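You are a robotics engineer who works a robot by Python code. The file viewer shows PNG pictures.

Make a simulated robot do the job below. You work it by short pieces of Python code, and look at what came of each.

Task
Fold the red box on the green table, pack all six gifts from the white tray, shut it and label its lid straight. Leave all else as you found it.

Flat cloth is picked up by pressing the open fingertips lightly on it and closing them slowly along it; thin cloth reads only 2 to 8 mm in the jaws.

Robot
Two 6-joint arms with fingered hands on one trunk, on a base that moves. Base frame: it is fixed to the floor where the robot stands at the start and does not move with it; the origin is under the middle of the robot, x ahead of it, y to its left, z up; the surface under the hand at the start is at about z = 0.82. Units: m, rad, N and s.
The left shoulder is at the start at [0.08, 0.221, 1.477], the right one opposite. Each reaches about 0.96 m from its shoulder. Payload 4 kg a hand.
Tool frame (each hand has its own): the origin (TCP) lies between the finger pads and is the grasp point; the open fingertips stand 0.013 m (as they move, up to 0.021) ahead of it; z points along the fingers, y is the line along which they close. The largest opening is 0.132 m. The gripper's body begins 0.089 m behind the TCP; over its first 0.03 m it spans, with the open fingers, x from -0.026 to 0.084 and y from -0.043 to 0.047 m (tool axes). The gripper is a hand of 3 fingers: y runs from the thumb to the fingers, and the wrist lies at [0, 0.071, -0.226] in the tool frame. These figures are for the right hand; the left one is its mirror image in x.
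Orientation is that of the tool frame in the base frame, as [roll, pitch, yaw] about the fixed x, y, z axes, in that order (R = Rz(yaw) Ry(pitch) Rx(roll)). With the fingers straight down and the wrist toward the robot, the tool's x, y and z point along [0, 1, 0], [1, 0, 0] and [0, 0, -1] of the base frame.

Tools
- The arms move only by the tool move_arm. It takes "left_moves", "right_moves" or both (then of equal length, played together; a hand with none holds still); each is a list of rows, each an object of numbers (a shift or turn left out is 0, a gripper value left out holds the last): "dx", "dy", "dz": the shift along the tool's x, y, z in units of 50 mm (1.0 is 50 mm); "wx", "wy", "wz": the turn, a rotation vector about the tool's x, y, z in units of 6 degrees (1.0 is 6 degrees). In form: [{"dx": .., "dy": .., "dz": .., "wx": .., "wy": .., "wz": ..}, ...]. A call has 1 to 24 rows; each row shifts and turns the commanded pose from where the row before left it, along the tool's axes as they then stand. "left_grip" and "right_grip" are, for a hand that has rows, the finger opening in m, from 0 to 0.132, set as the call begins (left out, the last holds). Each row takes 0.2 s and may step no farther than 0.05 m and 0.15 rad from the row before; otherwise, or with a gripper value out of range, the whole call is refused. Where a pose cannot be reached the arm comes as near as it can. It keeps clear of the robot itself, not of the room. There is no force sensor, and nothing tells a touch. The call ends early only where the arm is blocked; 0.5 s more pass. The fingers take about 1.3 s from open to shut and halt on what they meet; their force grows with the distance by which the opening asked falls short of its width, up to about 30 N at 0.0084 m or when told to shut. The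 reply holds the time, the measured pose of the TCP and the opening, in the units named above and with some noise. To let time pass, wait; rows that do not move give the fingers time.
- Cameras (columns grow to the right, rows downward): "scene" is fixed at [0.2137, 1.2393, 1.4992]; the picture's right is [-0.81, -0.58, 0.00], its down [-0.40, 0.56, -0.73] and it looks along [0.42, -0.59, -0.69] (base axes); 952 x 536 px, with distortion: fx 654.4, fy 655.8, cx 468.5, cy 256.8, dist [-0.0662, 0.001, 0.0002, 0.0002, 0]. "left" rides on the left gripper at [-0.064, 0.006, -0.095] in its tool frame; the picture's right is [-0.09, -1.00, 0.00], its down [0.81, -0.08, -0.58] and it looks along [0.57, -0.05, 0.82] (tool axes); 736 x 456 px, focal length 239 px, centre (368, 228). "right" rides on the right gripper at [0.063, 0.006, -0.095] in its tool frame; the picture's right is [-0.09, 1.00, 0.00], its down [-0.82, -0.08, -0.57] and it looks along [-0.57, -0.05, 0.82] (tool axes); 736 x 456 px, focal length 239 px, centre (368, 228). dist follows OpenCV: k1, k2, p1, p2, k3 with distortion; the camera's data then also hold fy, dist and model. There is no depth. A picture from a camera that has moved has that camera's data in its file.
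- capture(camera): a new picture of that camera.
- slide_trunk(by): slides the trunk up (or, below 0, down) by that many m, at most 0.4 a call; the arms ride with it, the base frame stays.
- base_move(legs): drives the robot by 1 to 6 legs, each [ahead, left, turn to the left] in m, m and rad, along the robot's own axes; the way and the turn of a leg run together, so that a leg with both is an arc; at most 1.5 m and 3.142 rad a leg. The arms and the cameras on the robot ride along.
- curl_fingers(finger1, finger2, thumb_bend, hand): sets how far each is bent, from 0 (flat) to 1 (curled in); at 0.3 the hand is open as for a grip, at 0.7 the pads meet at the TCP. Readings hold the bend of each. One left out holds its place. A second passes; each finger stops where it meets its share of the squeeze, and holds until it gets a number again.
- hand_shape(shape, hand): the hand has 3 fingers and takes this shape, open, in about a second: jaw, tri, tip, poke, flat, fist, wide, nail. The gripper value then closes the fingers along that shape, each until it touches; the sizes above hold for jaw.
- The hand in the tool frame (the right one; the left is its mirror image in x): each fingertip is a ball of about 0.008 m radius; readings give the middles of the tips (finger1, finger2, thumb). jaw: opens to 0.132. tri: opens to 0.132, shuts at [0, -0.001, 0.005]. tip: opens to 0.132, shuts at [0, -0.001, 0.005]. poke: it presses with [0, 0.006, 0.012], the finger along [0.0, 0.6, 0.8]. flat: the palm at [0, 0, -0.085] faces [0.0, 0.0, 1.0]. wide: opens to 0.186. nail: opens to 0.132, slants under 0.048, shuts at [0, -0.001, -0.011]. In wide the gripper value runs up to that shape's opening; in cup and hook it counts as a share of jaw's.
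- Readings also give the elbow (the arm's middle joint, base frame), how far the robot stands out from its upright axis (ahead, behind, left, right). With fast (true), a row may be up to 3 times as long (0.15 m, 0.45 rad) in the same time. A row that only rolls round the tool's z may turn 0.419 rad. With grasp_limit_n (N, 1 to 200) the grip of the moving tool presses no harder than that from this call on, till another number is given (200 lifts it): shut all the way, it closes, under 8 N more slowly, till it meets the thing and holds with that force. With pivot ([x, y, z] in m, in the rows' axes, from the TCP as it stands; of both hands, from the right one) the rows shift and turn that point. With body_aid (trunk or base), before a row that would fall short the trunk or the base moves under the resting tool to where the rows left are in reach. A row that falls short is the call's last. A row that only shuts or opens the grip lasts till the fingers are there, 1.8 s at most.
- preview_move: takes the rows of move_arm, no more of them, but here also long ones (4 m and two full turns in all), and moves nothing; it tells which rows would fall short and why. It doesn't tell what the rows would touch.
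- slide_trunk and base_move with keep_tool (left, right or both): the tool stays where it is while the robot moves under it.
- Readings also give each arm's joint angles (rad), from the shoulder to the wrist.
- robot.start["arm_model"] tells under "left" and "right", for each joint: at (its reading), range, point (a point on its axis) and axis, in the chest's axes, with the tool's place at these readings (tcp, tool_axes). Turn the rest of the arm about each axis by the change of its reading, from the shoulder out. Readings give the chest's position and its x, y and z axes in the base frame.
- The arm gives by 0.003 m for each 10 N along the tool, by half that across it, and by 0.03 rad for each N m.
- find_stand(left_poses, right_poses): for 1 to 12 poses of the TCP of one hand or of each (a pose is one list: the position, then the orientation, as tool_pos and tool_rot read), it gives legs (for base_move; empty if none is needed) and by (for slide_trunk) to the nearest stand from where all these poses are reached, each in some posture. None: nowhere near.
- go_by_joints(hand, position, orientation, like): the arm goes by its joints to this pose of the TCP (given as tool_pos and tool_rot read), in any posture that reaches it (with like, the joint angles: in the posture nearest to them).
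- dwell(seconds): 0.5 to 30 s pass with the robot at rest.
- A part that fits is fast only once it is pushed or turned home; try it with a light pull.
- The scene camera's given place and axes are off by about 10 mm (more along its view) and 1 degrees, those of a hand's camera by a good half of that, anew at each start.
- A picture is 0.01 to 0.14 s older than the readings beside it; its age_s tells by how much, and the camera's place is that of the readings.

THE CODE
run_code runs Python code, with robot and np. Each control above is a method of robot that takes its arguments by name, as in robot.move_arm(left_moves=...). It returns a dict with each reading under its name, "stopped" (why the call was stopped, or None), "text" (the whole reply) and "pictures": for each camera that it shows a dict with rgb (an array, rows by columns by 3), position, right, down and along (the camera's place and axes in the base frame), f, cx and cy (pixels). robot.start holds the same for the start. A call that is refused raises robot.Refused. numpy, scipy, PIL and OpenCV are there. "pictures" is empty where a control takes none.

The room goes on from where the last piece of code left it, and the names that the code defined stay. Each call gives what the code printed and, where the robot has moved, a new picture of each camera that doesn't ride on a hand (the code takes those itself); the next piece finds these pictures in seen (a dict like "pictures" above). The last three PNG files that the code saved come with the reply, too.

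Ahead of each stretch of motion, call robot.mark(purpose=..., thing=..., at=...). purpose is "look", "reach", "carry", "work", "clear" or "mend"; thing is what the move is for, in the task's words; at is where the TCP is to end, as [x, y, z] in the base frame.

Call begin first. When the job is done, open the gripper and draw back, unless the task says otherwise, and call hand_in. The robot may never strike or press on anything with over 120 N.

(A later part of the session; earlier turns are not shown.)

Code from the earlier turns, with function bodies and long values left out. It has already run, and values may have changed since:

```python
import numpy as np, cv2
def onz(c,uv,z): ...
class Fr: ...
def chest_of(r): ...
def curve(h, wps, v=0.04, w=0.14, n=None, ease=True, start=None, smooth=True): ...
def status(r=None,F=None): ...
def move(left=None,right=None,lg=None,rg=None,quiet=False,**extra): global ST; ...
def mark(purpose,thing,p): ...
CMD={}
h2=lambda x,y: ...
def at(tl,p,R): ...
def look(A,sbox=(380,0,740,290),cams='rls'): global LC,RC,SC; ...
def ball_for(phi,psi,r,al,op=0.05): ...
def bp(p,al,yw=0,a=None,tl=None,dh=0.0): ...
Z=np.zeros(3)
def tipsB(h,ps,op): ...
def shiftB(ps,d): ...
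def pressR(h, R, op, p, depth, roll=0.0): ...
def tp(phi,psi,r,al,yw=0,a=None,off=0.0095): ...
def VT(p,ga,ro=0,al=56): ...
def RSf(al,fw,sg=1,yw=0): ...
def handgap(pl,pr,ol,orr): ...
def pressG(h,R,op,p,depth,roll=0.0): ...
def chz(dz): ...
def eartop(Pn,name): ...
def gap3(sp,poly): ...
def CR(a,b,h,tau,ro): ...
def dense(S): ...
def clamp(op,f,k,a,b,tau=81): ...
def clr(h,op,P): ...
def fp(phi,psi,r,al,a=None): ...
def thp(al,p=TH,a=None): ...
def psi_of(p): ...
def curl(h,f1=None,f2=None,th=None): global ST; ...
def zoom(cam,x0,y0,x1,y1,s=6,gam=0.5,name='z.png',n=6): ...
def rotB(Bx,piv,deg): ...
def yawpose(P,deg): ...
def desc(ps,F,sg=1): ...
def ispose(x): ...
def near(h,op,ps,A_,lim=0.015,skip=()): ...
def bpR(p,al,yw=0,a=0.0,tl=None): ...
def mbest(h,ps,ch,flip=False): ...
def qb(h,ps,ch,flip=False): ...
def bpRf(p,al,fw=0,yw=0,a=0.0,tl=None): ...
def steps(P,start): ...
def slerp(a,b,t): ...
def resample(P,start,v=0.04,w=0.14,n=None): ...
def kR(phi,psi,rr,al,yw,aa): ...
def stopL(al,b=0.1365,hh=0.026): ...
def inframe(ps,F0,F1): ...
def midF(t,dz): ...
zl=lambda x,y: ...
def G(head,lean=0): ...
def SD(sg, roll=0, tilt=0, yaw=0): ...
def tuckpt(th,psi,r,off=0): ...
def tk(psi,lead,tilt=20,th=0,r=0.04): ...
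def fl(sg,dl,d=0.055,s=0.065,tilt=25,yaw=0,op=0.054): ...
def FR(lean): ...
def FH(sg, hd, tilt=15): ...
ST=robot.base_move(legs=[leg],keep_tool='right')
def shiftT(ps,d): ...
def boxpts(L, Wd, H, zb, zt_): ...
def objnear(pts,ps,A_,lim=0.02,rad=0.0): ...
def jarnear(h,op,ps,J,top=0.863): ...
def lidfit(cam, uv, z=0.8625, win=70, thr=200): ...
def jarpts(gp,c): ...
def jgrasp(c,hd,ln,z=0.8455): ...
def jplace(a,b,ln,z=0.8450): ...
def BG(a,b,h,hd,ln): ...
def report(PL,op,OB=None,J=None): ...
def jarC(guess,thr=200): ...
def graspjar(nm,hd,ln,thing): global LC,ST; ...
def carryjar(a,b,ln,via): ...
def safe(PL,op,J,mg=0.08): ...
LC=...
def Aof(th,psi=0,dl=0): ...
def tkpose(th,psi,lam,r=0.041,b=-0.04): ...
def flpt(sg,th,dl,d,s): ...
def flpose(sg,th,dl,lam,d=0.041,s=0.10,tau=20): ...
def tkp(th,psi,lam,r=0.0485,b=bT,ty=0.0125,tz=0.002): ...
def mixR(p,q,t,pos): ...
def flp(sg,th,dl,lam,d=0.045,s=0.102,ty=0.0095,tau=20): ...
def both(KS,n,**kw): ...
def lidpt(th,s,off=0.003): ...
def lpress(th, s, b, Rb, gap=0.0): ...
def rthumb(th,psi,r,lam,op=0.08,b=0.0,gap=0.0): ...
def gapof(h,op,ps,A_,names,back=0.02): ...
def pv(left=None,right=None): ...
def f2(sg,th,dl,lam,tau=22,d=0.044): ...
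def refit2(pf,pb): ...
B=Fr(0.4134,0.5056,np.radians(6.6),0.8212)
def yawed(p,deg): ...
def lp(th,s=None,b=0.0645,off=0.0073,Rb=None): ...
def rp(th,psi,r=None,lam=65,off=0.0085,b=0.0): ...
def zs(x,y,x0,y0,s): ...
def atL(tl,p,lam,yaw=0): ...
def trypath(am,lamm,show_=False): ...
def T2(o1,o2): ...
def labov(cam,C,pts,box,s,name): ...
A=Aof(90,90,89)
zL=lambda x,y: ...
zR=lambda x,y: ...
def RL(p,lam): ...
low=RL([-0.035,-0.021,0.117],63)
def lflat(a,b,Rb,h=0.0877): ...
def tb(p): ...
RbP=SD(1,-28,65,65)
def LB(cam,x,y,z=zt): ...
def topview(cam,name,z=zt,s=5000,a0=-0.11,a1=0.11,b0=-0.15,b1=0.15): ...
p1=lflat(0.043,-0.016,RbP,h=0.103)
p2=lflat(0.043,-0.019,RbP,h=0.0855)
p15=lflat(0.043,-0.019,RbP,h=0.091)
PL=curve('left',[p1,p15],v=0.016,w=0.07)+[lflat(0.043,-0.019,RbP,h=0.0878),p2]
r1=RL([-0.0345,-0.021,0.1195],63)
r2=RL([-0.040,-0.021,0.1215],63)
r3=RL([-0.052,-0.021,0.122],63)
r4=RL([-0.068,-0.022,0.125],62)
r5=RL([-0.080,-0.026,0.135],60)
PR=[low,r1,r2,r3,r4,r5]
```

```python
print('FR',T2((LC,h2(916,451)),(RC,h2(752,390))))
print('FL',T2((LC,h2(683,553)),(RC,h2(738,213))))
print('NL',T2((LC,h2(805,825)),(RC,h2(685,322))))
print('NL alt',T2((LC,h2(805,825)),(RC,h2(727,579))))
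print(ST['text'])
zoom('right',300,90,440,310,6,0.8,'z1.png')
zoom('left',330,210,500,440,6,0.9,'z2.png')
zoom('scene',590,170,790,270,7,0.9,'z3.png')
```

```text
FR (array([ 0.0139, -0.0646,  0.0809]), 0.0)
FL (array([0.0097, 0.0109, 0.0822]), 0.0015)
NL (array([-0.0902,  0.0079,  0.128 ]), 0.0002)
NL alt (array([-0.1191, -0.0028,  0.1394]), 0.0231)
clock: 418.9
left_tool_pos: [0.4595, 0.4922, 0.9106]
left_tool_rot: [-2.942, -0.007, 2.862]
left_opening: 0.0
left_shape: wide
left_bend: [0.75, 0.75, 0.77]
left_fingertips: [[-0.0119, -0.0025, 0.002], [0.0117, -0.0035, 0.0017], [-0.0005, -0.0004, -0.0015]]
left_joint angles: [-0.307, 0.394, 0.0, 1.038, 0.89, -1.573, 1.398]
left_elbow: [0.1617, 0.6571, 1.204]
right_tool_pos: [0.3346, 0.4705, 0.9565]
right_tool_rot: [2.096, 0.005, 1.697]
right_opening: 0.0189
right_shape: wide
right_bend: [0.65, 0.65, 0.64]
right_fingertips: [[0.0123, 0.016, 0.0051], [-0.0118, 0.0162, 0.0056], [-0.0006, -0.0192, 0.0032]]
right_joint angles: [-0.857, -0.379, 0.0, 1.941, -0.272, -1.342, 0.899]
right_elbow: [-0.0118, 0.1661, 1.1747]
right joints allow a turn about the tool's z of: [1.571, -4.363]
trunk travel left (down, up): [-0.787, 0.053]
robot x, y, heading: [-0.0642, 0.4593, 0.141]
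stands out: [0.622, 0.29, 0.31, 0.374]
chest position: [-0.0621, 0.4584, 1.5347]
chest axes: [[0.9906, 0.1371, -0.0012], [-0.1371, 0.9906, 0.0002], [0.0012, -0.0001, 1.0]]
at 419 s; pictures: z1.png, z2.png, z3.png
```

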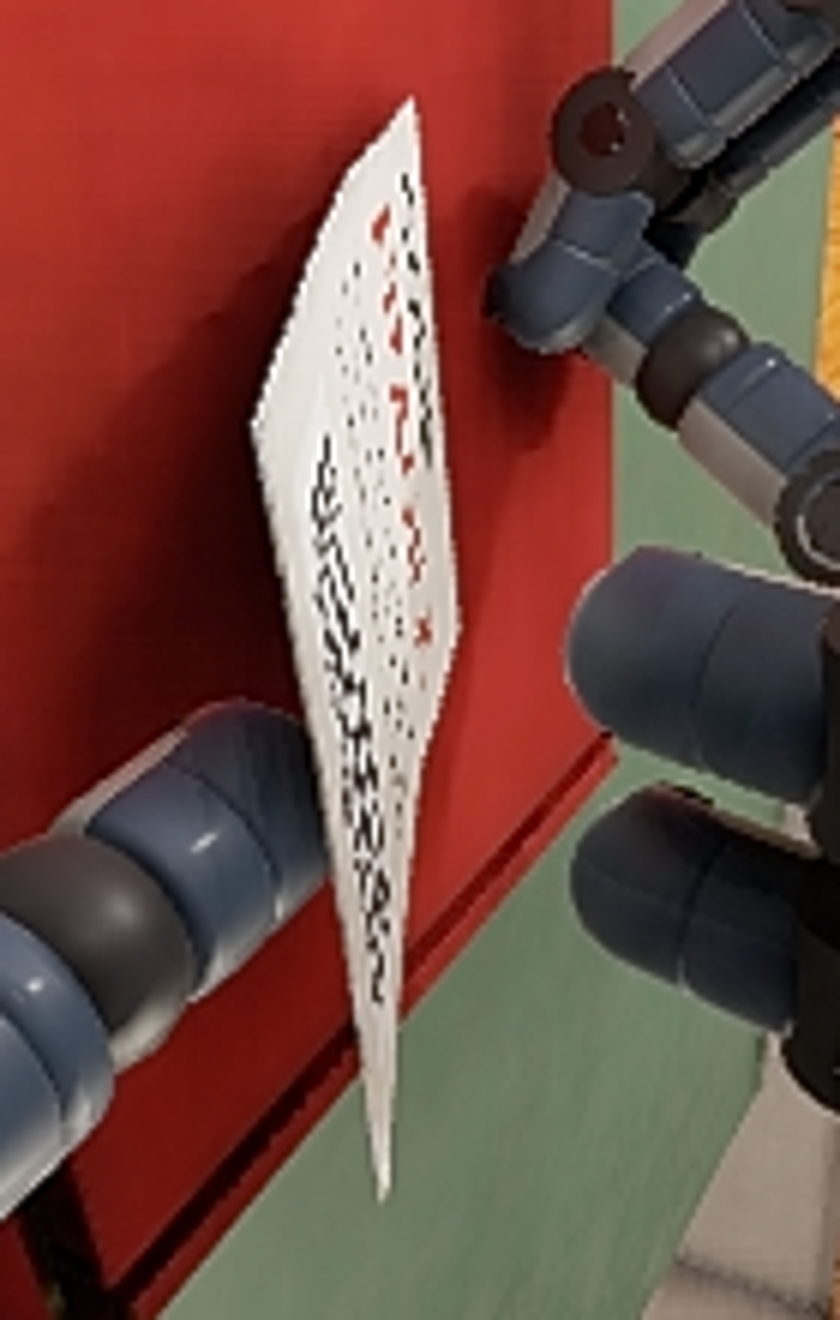

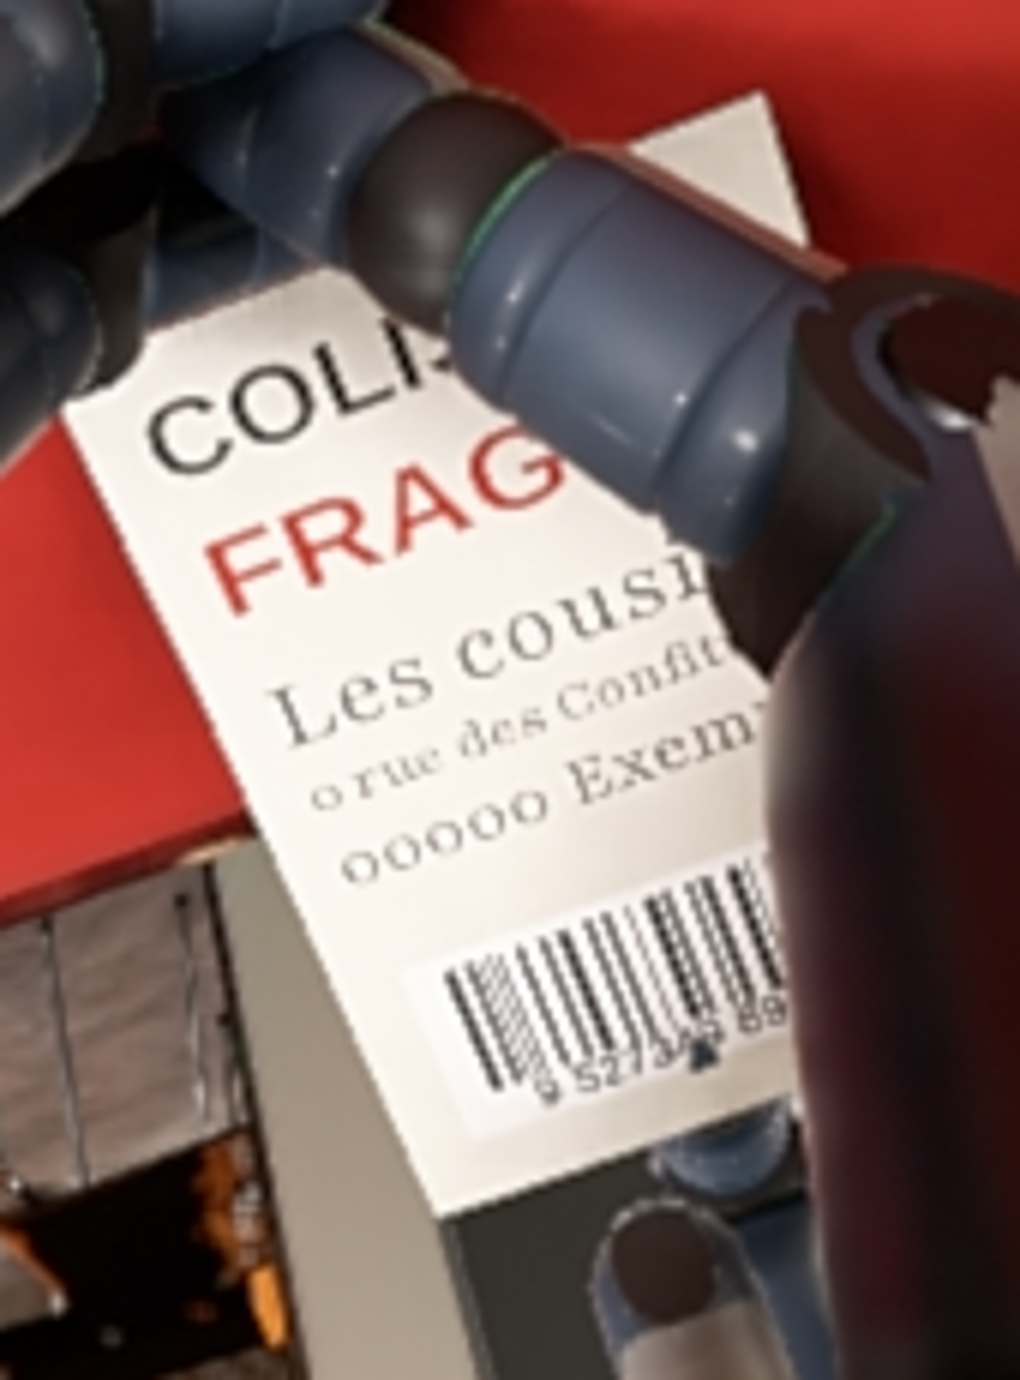

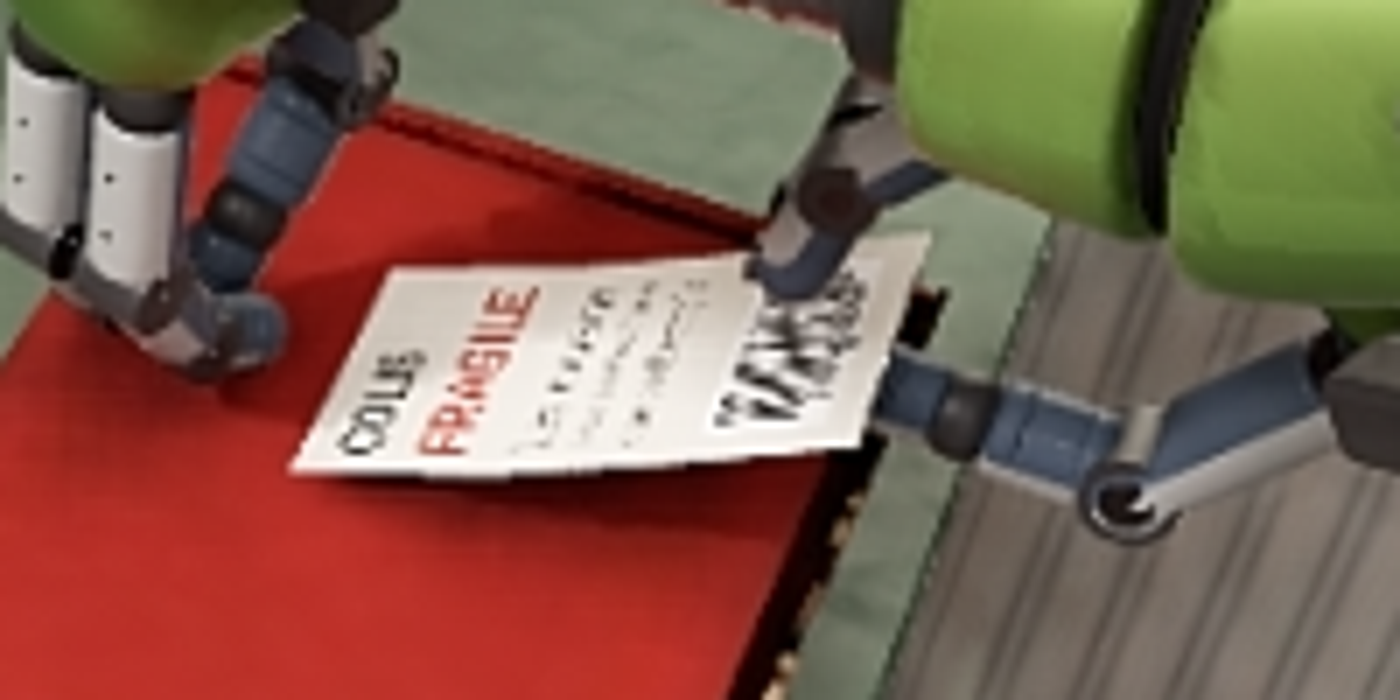

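```python
print([k for k in RC.keys()])
def toolpose(h):
    from scipy.spatial.transform import Rotation as Ro
    return np.array(ST[h+'_tool_pos']),Ro.from_euler('xyz',ST[h+'_tool_rot']).as_matrix()
pn,Rn=toolpose('right')
# earlier pose of right hand
po=B.w(np.array([-0.0359,-0.0202,0.1162])); Ro_=low[1]
def moved(cam,p0,R0,p1,R1):
    c=dict(cam); dR=R1@R0.T
    c['position']=p1+dR@(np.array(cam['position'])-p0)
    for k in ('right','down','along'): c[k]=dR@np.array(cam[k])
    return c
RCo=moved(RC,pn,Rn,po,Ro_)
LCo=dict(LC); LCo['position']=np.array(LC['position'])+B.R@np.array([-0.0006,-0.0003,0.0015])
NLo,e=T2((LCo,h2(745,750)),(RCo,h2(711,283))); print('NL before',NLo,e,'tool',np.round(Ro_.T@(B.w(NLo)-po),4))
NLn,e=T2((LC,h2(805,825)),(RC,h2(685,322))); print('NL now',NLn,e,'tool',np.round(Rn.T@(B.w(NLn)-pn),4))
print('thumb before tool',np.round(Ro_.T@(B.w(np.array([-0.0354,-0.0209,0.108]))-po),4),'now',ST['right_fingertips'][2])
def ray_plane_x(cam,uv,p,R,x):
    o=np.array(cam['position']); q=onz(cam,uv,o[2]-0.01); d=q-o
    if d@np.array(cam['along'])<0: d=-d
    ot=R.T@(o-p); dt=R.T@d; return np.round(ot+dt*(x-ot[0])/dt[0],4)
print('NR before',ray_plane_x(RCo,h2(767,590),po,Ro_,-0.040),'now',ray_plane_x(RC,h2(727,579),pn,Rn,-0.041))
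```

```text
['position', 'right', 'down', 'along', 'f', 'cx', 'cy', 'age_s', 'rgb', 'name', 'raw']
NL before [-0.0466  0.0181  0.1174] 0.0039 tool [ 0.0384 -0.0036 -0.0097]
NL now [-0.0902  0.0079  0.128 ] 0.0002 tool [ 0.0338 -0.0099 -0.0029]
thumb before tool [-0.0007 -0.0071  0.0042] now [-0.0006, -0.0192, 0.0032]
NR before [-0.04    0.0021 -0.0094] now [-0.041  -0.0091 -0.0038]
at 419 s; pictures: none, as the robot has not moved
```

```python
PL=curve('left',[lflat(0.043,-0.016,RbP,h=0.103),lflat(0.040,0.032,SD(1,-28,55,60),h=0.122)],v=0.02,w=0.08)
print(len(PL),pv(left=PL))
mark('mend','label',CMD['right'][0])
move(left=PL,right=[CMD['right']]*len(PL),rg=0.0)
look(None,(480,0,860,380),'rl')
o=topview(LC,'tv.png')
```

```text
5 ['every row is in reach']
left tcp [0.0399 0.0315 0.1264] err [-0.9 -1.4 -0.3] [-0.5 -0.3  0.1] open 0.0 wide q [-0.17  0.24  1.35  0.95 -1.7   1.27]
   tips [[0.0496, 0.0239, 0.1273], [0.028, 0.0328, 0.1235], [0.0401, 0.0314, 0.128]]
right tcp [-0.082  -0.0257  0.1352] err [-2.   0.3  0.2] [-0.3  0.1  0. ] open 0.007 wide q [-0.86 -0.38  1.94 -0.27 -1.34  0.9 ]
   tips [[-0.0776, -0.0137, 0.1358], [-0.0795, -0.0377, 0.1352], [-0.0865, -0.0251, 0.1241]]
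t 420.5 stopped None chest z 1.5351
at 420 s; pictures: scene, r.png, l.png, tv.png
```

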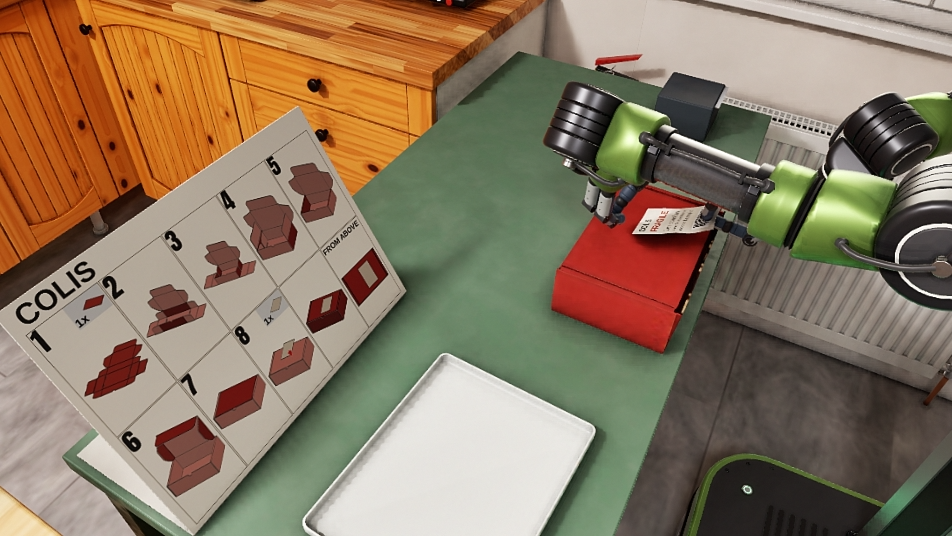

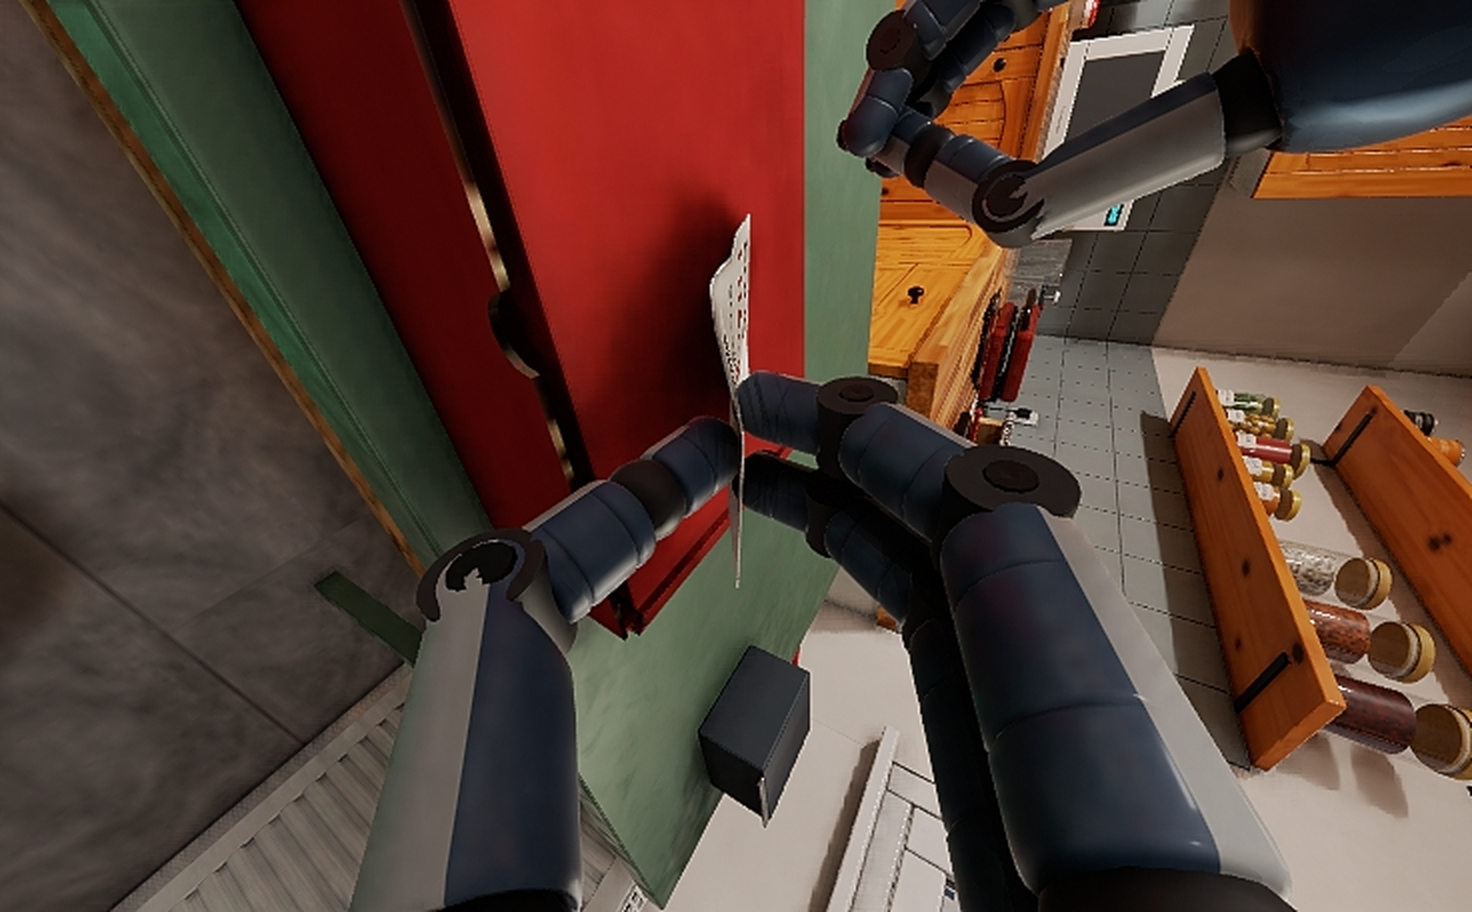

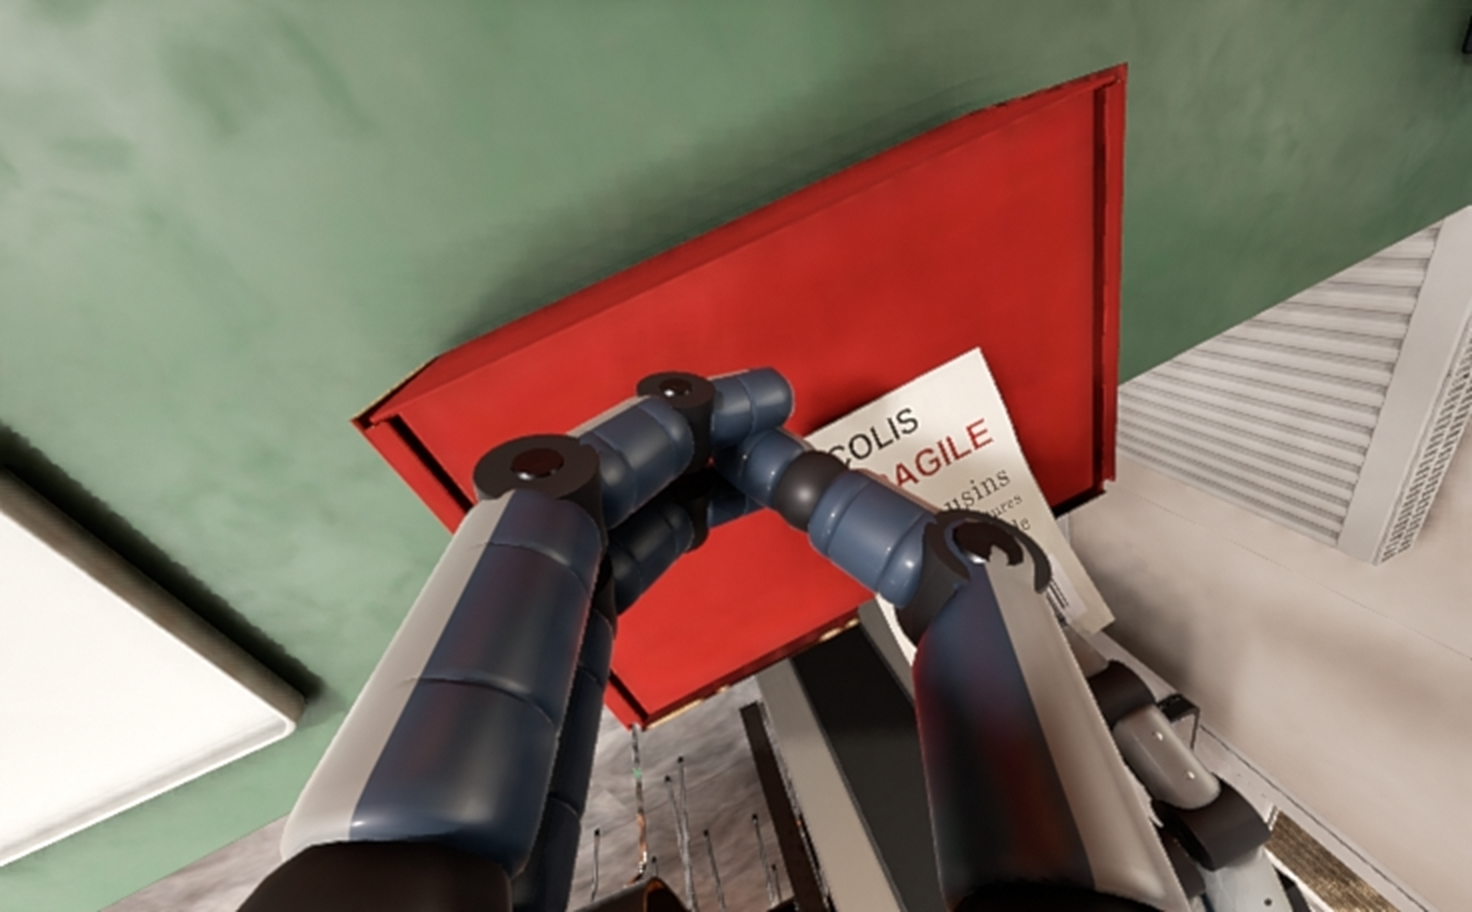

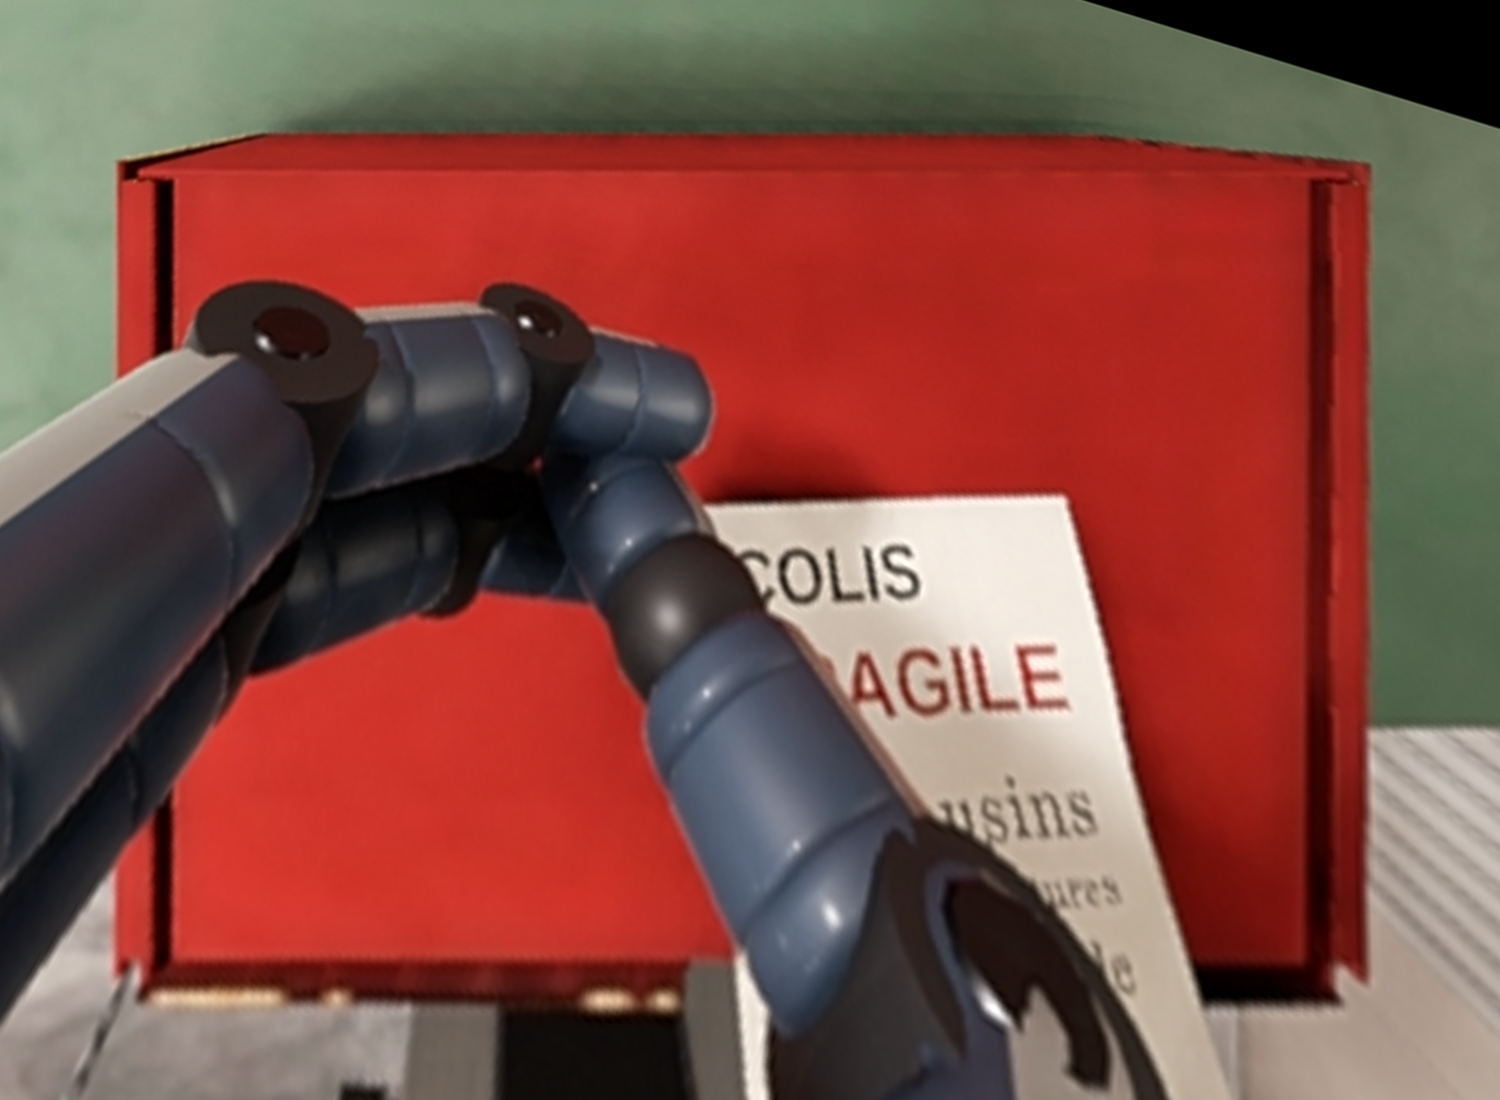

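```python
r=robot.preview_move(right_moves=[{'dx':0}])
print(r['text'])
look(None,(480,0,860,380),'rl')
zoom('right',300,90,440,310,6,0.8,'z1.png')
```

```text
every row is in reach
right fingertips at the last pose, as now bent (base frame): [[0.338, 0.483, 0.958], [0.34, 0.459, 0.957], [0.331, 0.47, 0.946]]
at 420 s; pictures: scene, r.png, l.png, z1.png
```

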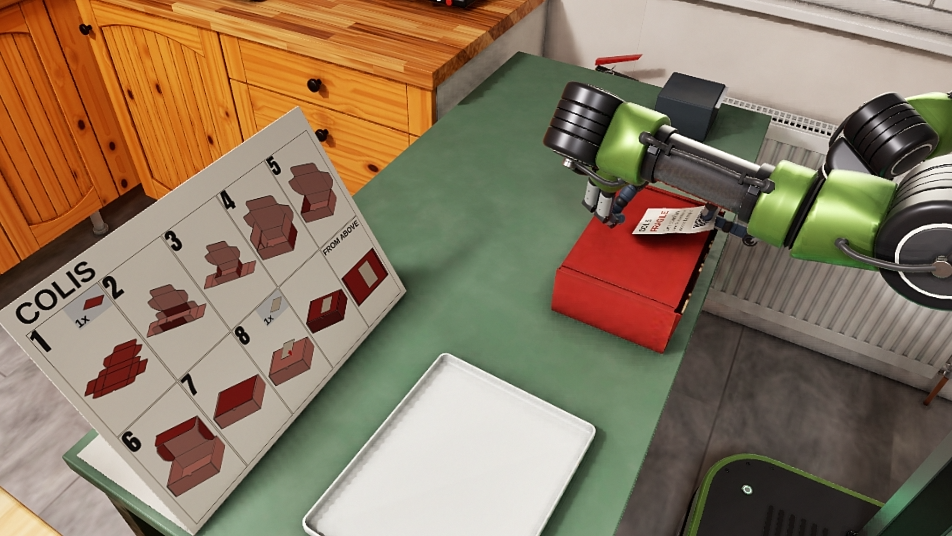

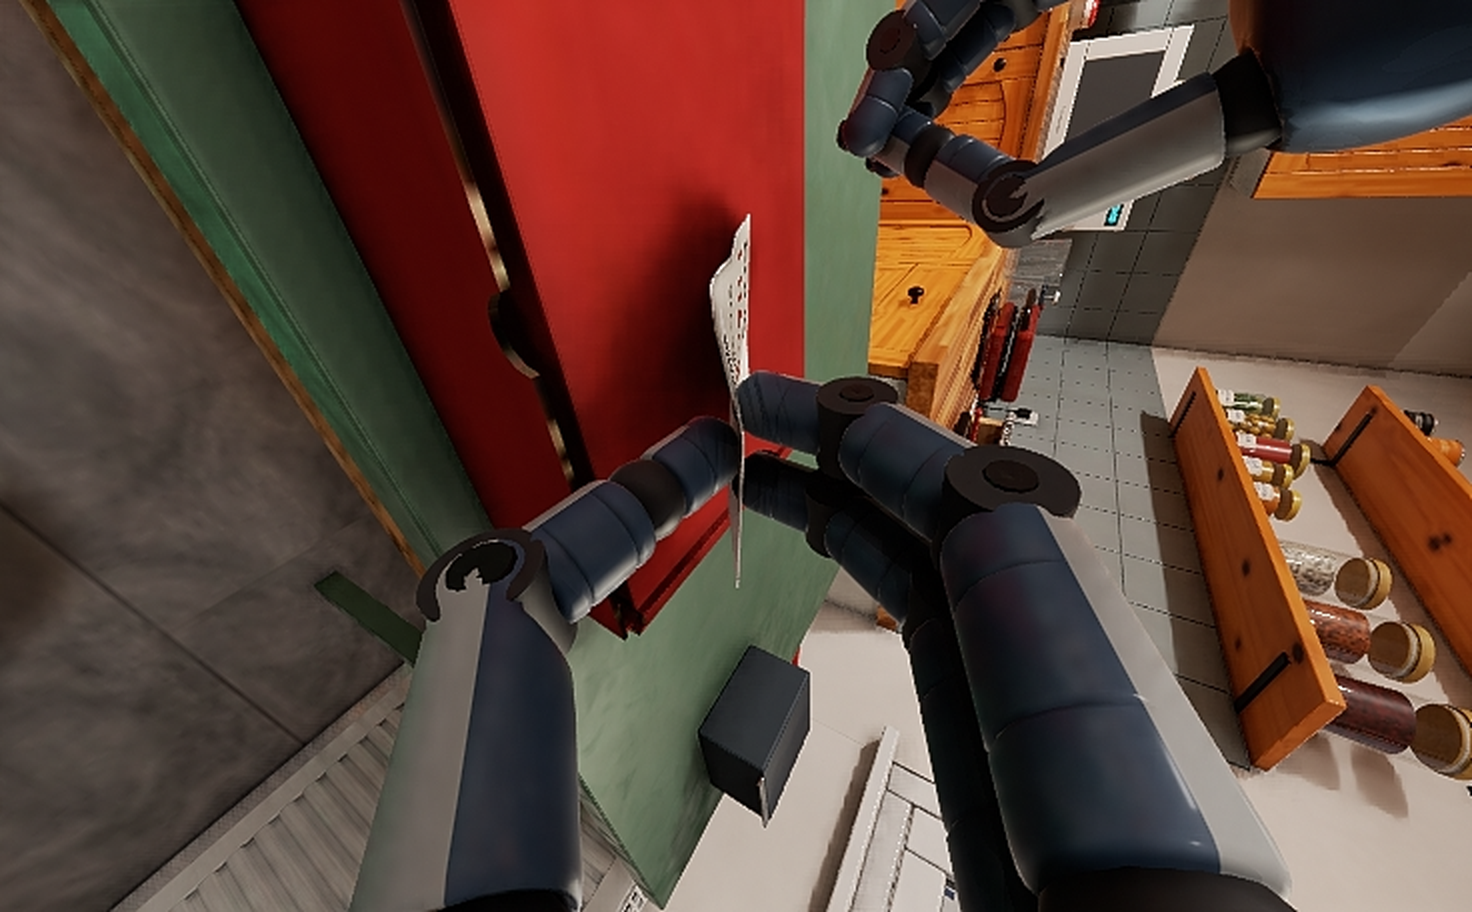

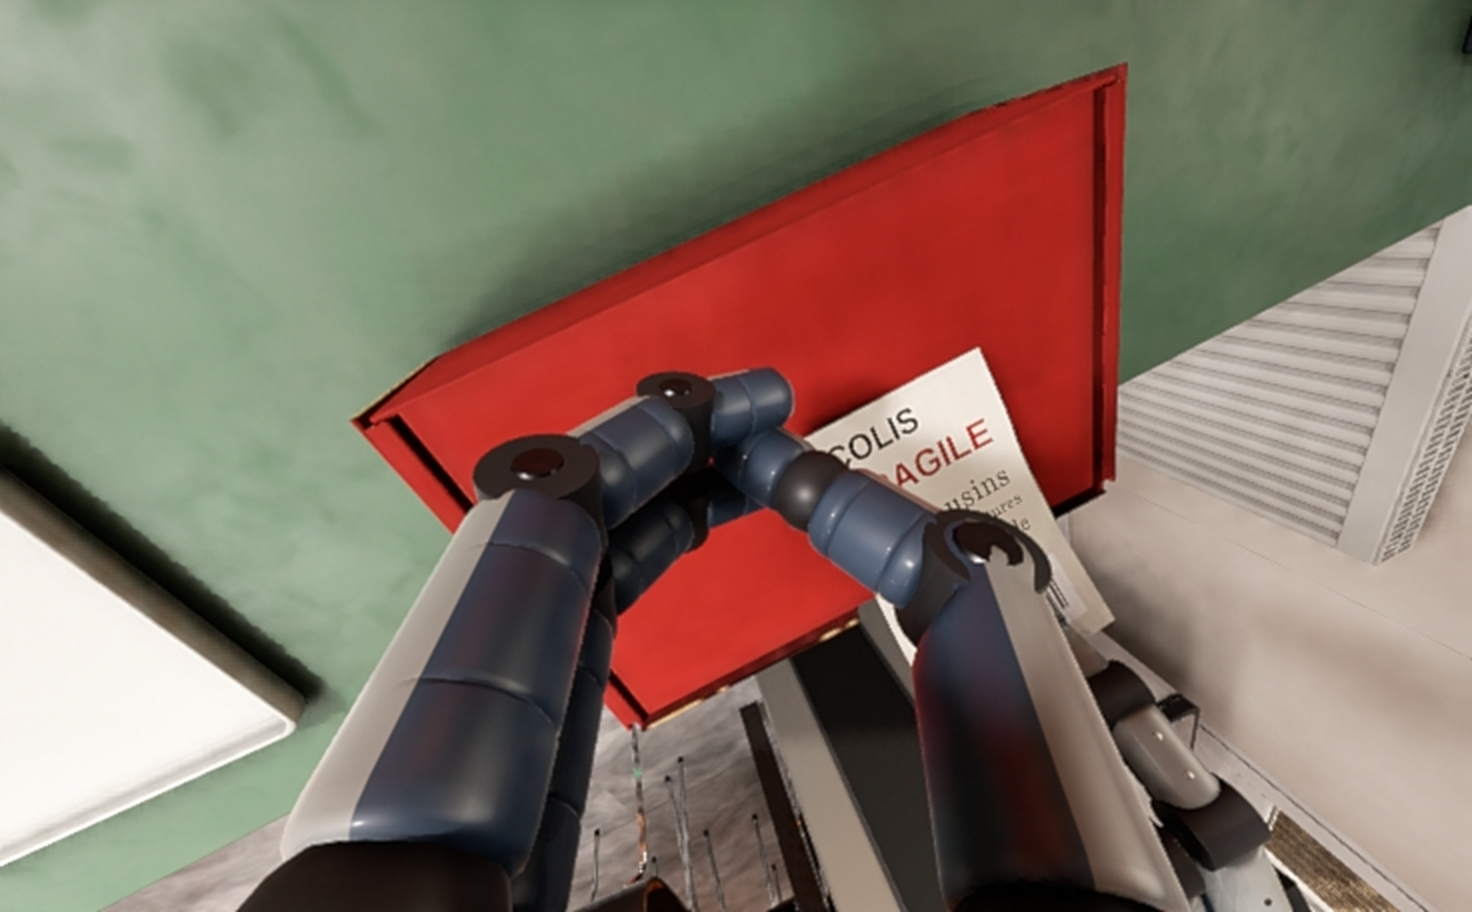

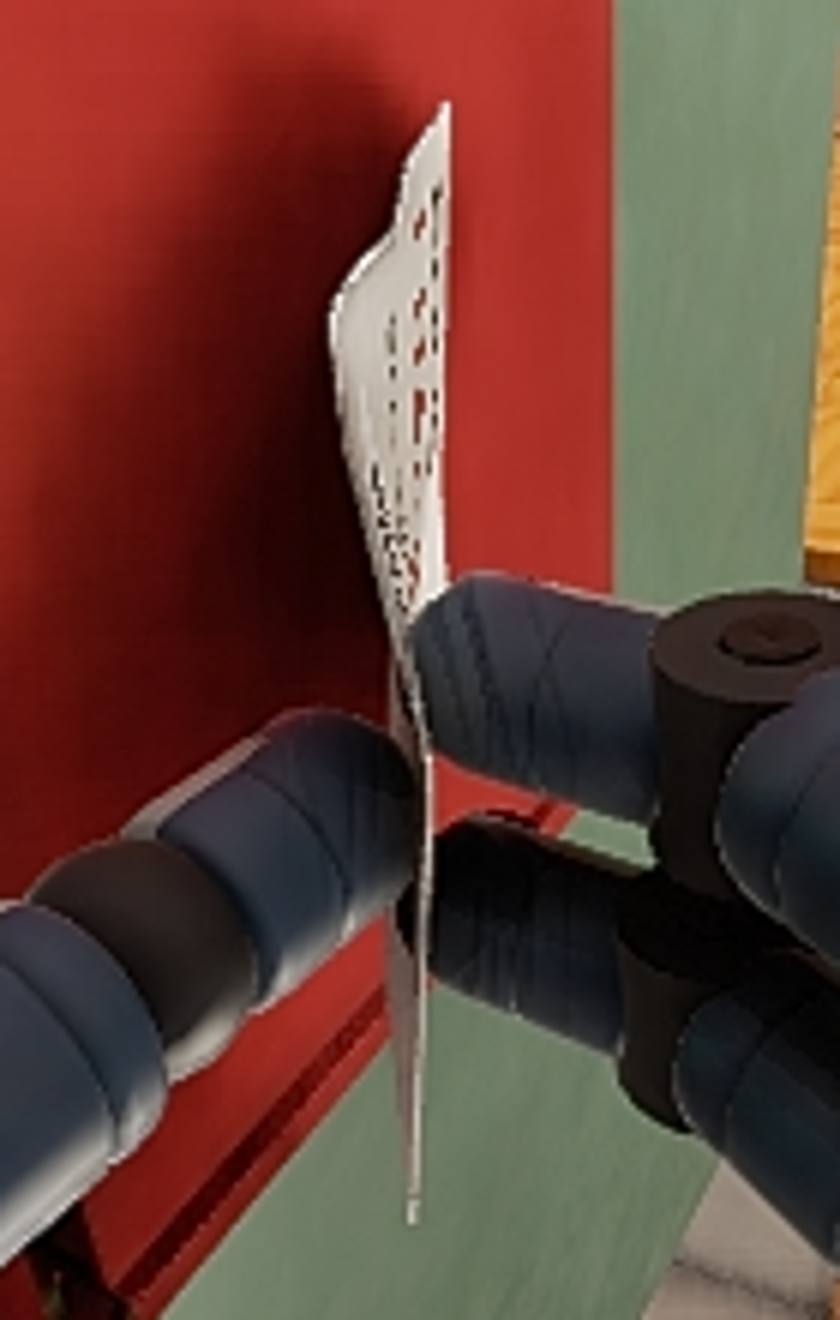

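```python
B_old=B
o_=B_old.w(np.array([-0.0074,0.0007,0.0]))
B=Fr(o_[0],o_[1],np.radians(6.35),0.8212)
print(B.o,np.degrees(B.th))
status()
zoom('scene',590,170,790,270,7,0.9,'z3.png')
o=topview(LC,'tv.png')
for lam in (63,58,54,50,45,40):
    out=[]
    for op in (0.007,0.02,0.03):
        for hh in np.arange(0.094,0.135,0.001):
            p_=at(Z,[-0.04,-0.021,hh],FR(lam))
            g=[int(s_.split()[-1]) for s_ in near('right',op,p_,A,0.02) if ':th' in s_]
            if not g or min(g)>=1: break
        out.append(round(hh,3))
    print(lam,out,'kink on lid at',round(0.082+0.035*np.cos(np.radians(lam)),3),np.round(qb('right',p_,chest_of(ST)),2))
```

```text
[0.406  0.5054 0.8212] 6.35
left tcp [0.0472 0.031  0.1264] err [-0.9 -1.4 -0.3] [-0.5 -0.3  0.1] open 0.0 wide q [-0.17  0.24  1.35  0.95 -1.7   1.27]
   tips [[0.0569, 0.0235, 0.1273], [0.0352, 0.0322, 0.1235], [0.0473, 0.0309, 0.128]]
right tcp [-0.0745 -0.0268  0.1352] err [-2.   0.2  0.2] [-0.3  0.1  0. ] open 0.007 wide q [-0.86 -0.38  1.94 -0.27 -1.34  0.9 ]
   tips [[-0.0702, -0.0147, 0.1358], [-0.0719, -0.0387, 0.1352], [-0.0789, -0.0262, 0.1241]]
t 420.5 stopped None chest z 1.5351
63 [np.float64(0.114), np.float64(0.119), np.float64(0.122)] kink on lid at 0.098 [-0.79 -0.3   0.    1.81 -0.31 -1.25  0.88]
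58 [np.float64(0.111), np.float64(0.116), np.float64(0.119)] kink on lid at 0.101 [-0.75 -0.28  0.    1.83 -0.23 -1.33  0.81]
54 [np.float64(0.109), np.float64(0.113), np.float64(0.116)] kink on lid at 0.103 [-0.72 -0.25  0.    1.83 -0.17 -1.4   0.76]
50 [np.float64(0.107), np.float64(0.111), np.float64(0.114)] kink on lid at 0.104 [-0.69 -0.23  0.    1.83 -0.11 -1.47  0.72]
45 [np.float64(0.104), np.float64(0.108), np.float64(0.112)] kink on lid at 0.107 [-0.65 -0.19  0.    1.82 -0.05 -1.56  0.68]
40 [np.float64(0.103), np.float64(0.107), np.float64(0.111)] kink on lid at 0.109 [-0.62 -0.16  0.    1.81  0.   -1.66  0.64]
at 420 s; pictures: z3.png, tv.png
```

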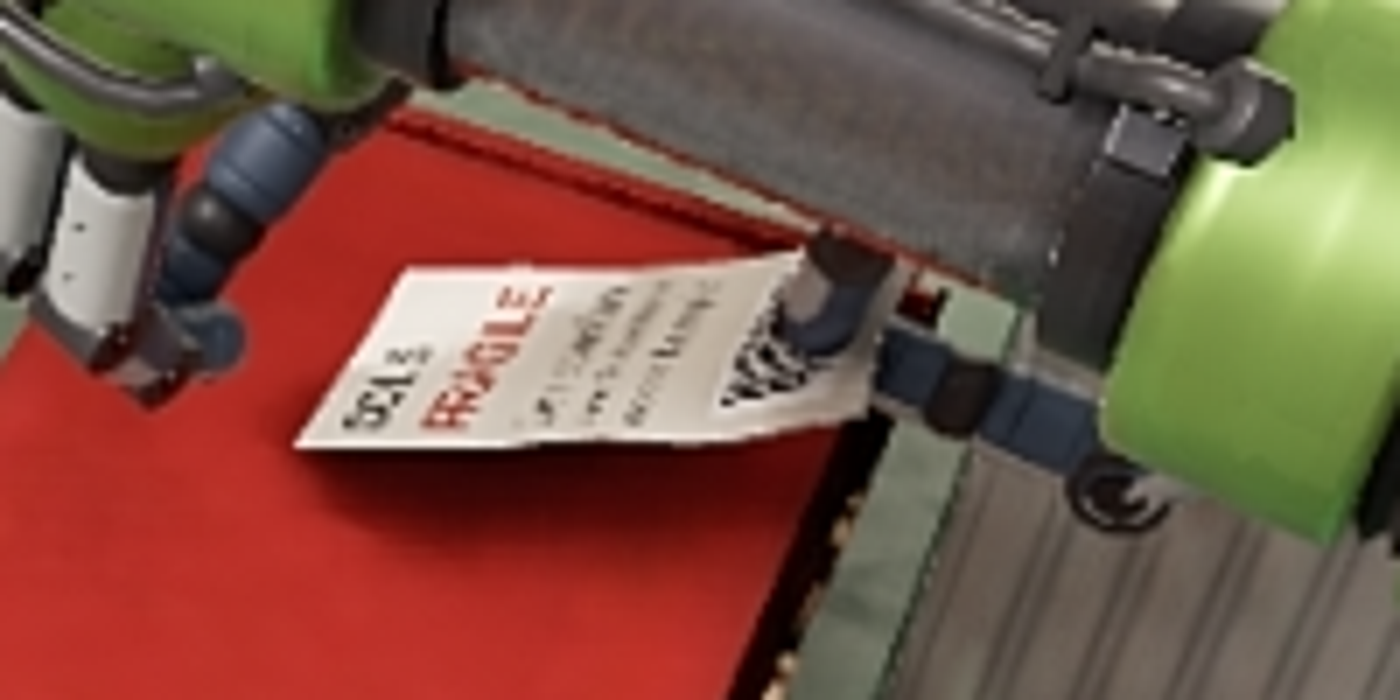

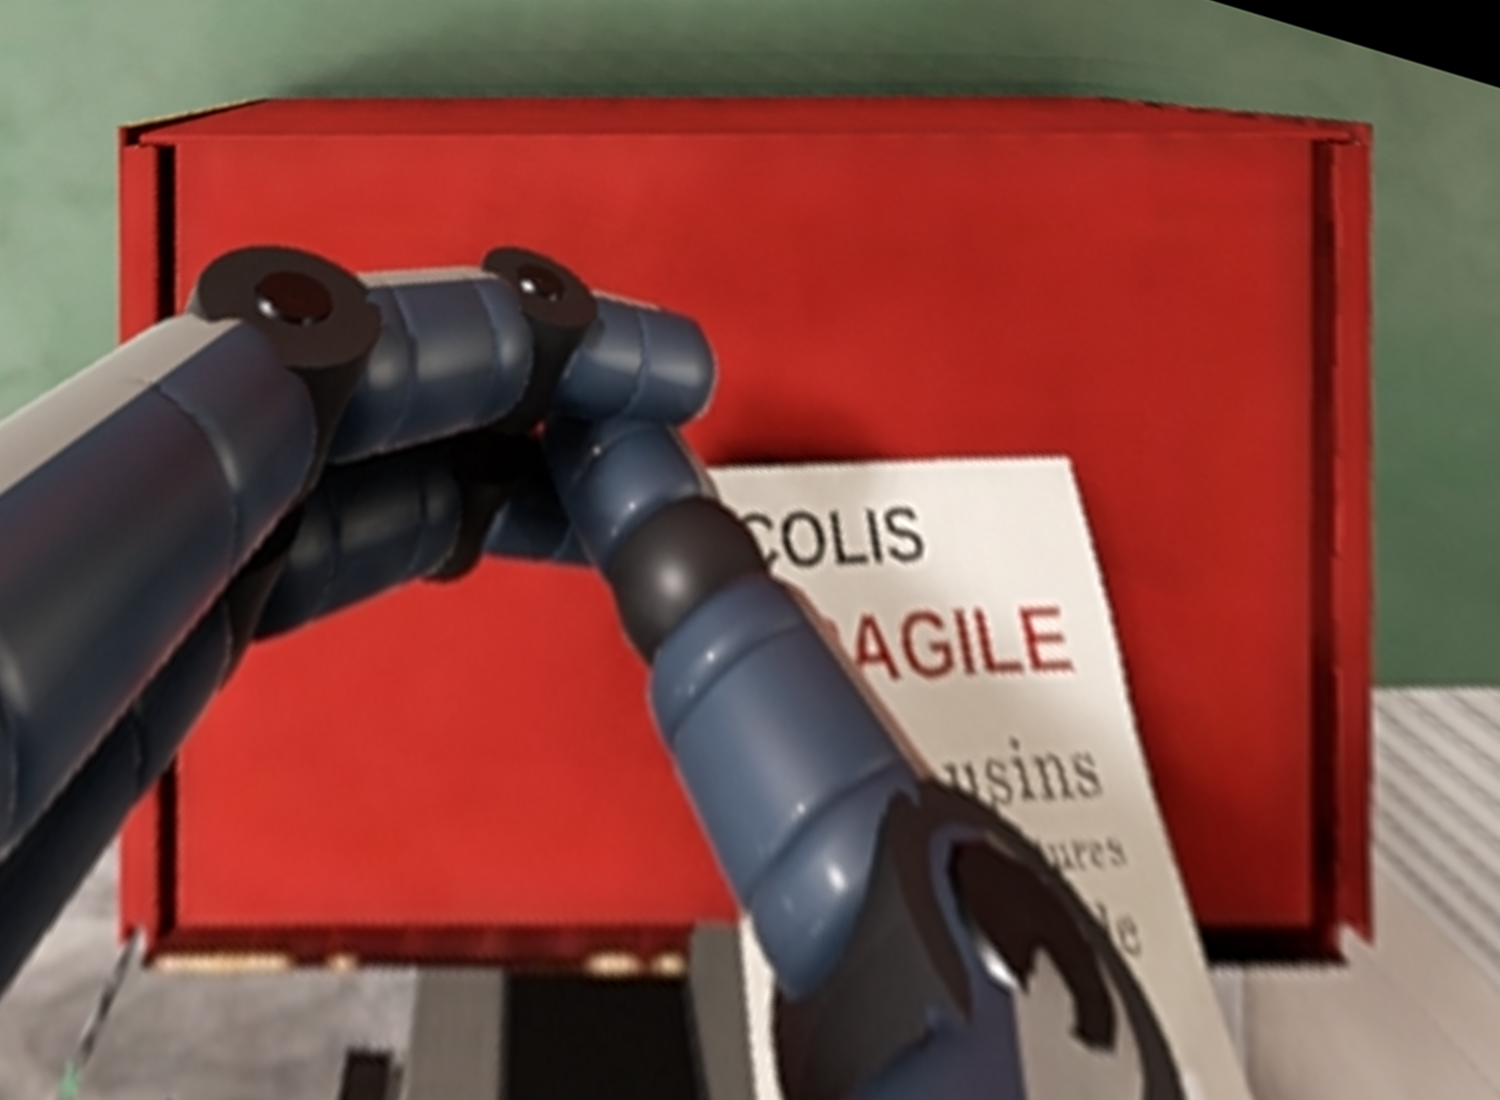

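```python
def RL2(p,lam,yw=-0.3): return yawed(at(Z,p,FR(lam)),yw)
w1=RL2([-0.058,-0.025,0.143],62); w2=RL2([-0.042,-0.023,0.139],62); w3=RL2([-0.0365,-0.0225,0.129],61)
PR=curve('right',[w1,w2,w3],v=0.012,w=0.06)
print(len(PR),steps(PR,CMD['right']),pv(right=PR),[round(handgap(CMD['left'],p_,0,0.007),3) for p_ in PR])
mark('mend','label',w3[0])
move(right=PR)
look(None,(480,0,860,380),'rl')
o=topview(LC,'tv.png')
```

```text
5 (array([0.006, 0.011, 0.011, 0.011, 0.006]), array([0.01, 0.03, 0.  , 0.01, 0.01])) ['every row is in reach'] [np.float64(0.077), np.float64(0.066), np.float64(0.056), np.float64(0.05), np.float64(0.05)]
left tcp [0.0474 0.031  0.1263] err [-0.7 -1.4 -0.4] [-0.4 -0.2  0. ] open 0.0 wide q [-0.17  0.24  1.35  0.95 -1.7   1.27]
   tips [[0.057, 0.0234, 0.1271], [0.0354, 0.0322, 0.1234], [0.0475, 0.0309, 0.1279]]
right tcp [-0.0366 -0.0231  0.1295] err [-0.1 -0.6  0.5] [-0.2  0.   0.1] open 0.0053 wide q [-0.78 -0.3   1.86 -0.28 -1.31  0.85]
   tips [[-0.0327, -0.0115, 0.1297], [-0.0332, -0.0349, 0.1283], [-0.0401, -0.0227, 0.1188]]
t 421.9 stopped None chest z 1.5351
at 422 s; pictures: scene, r.png, l.png, tv.png
```

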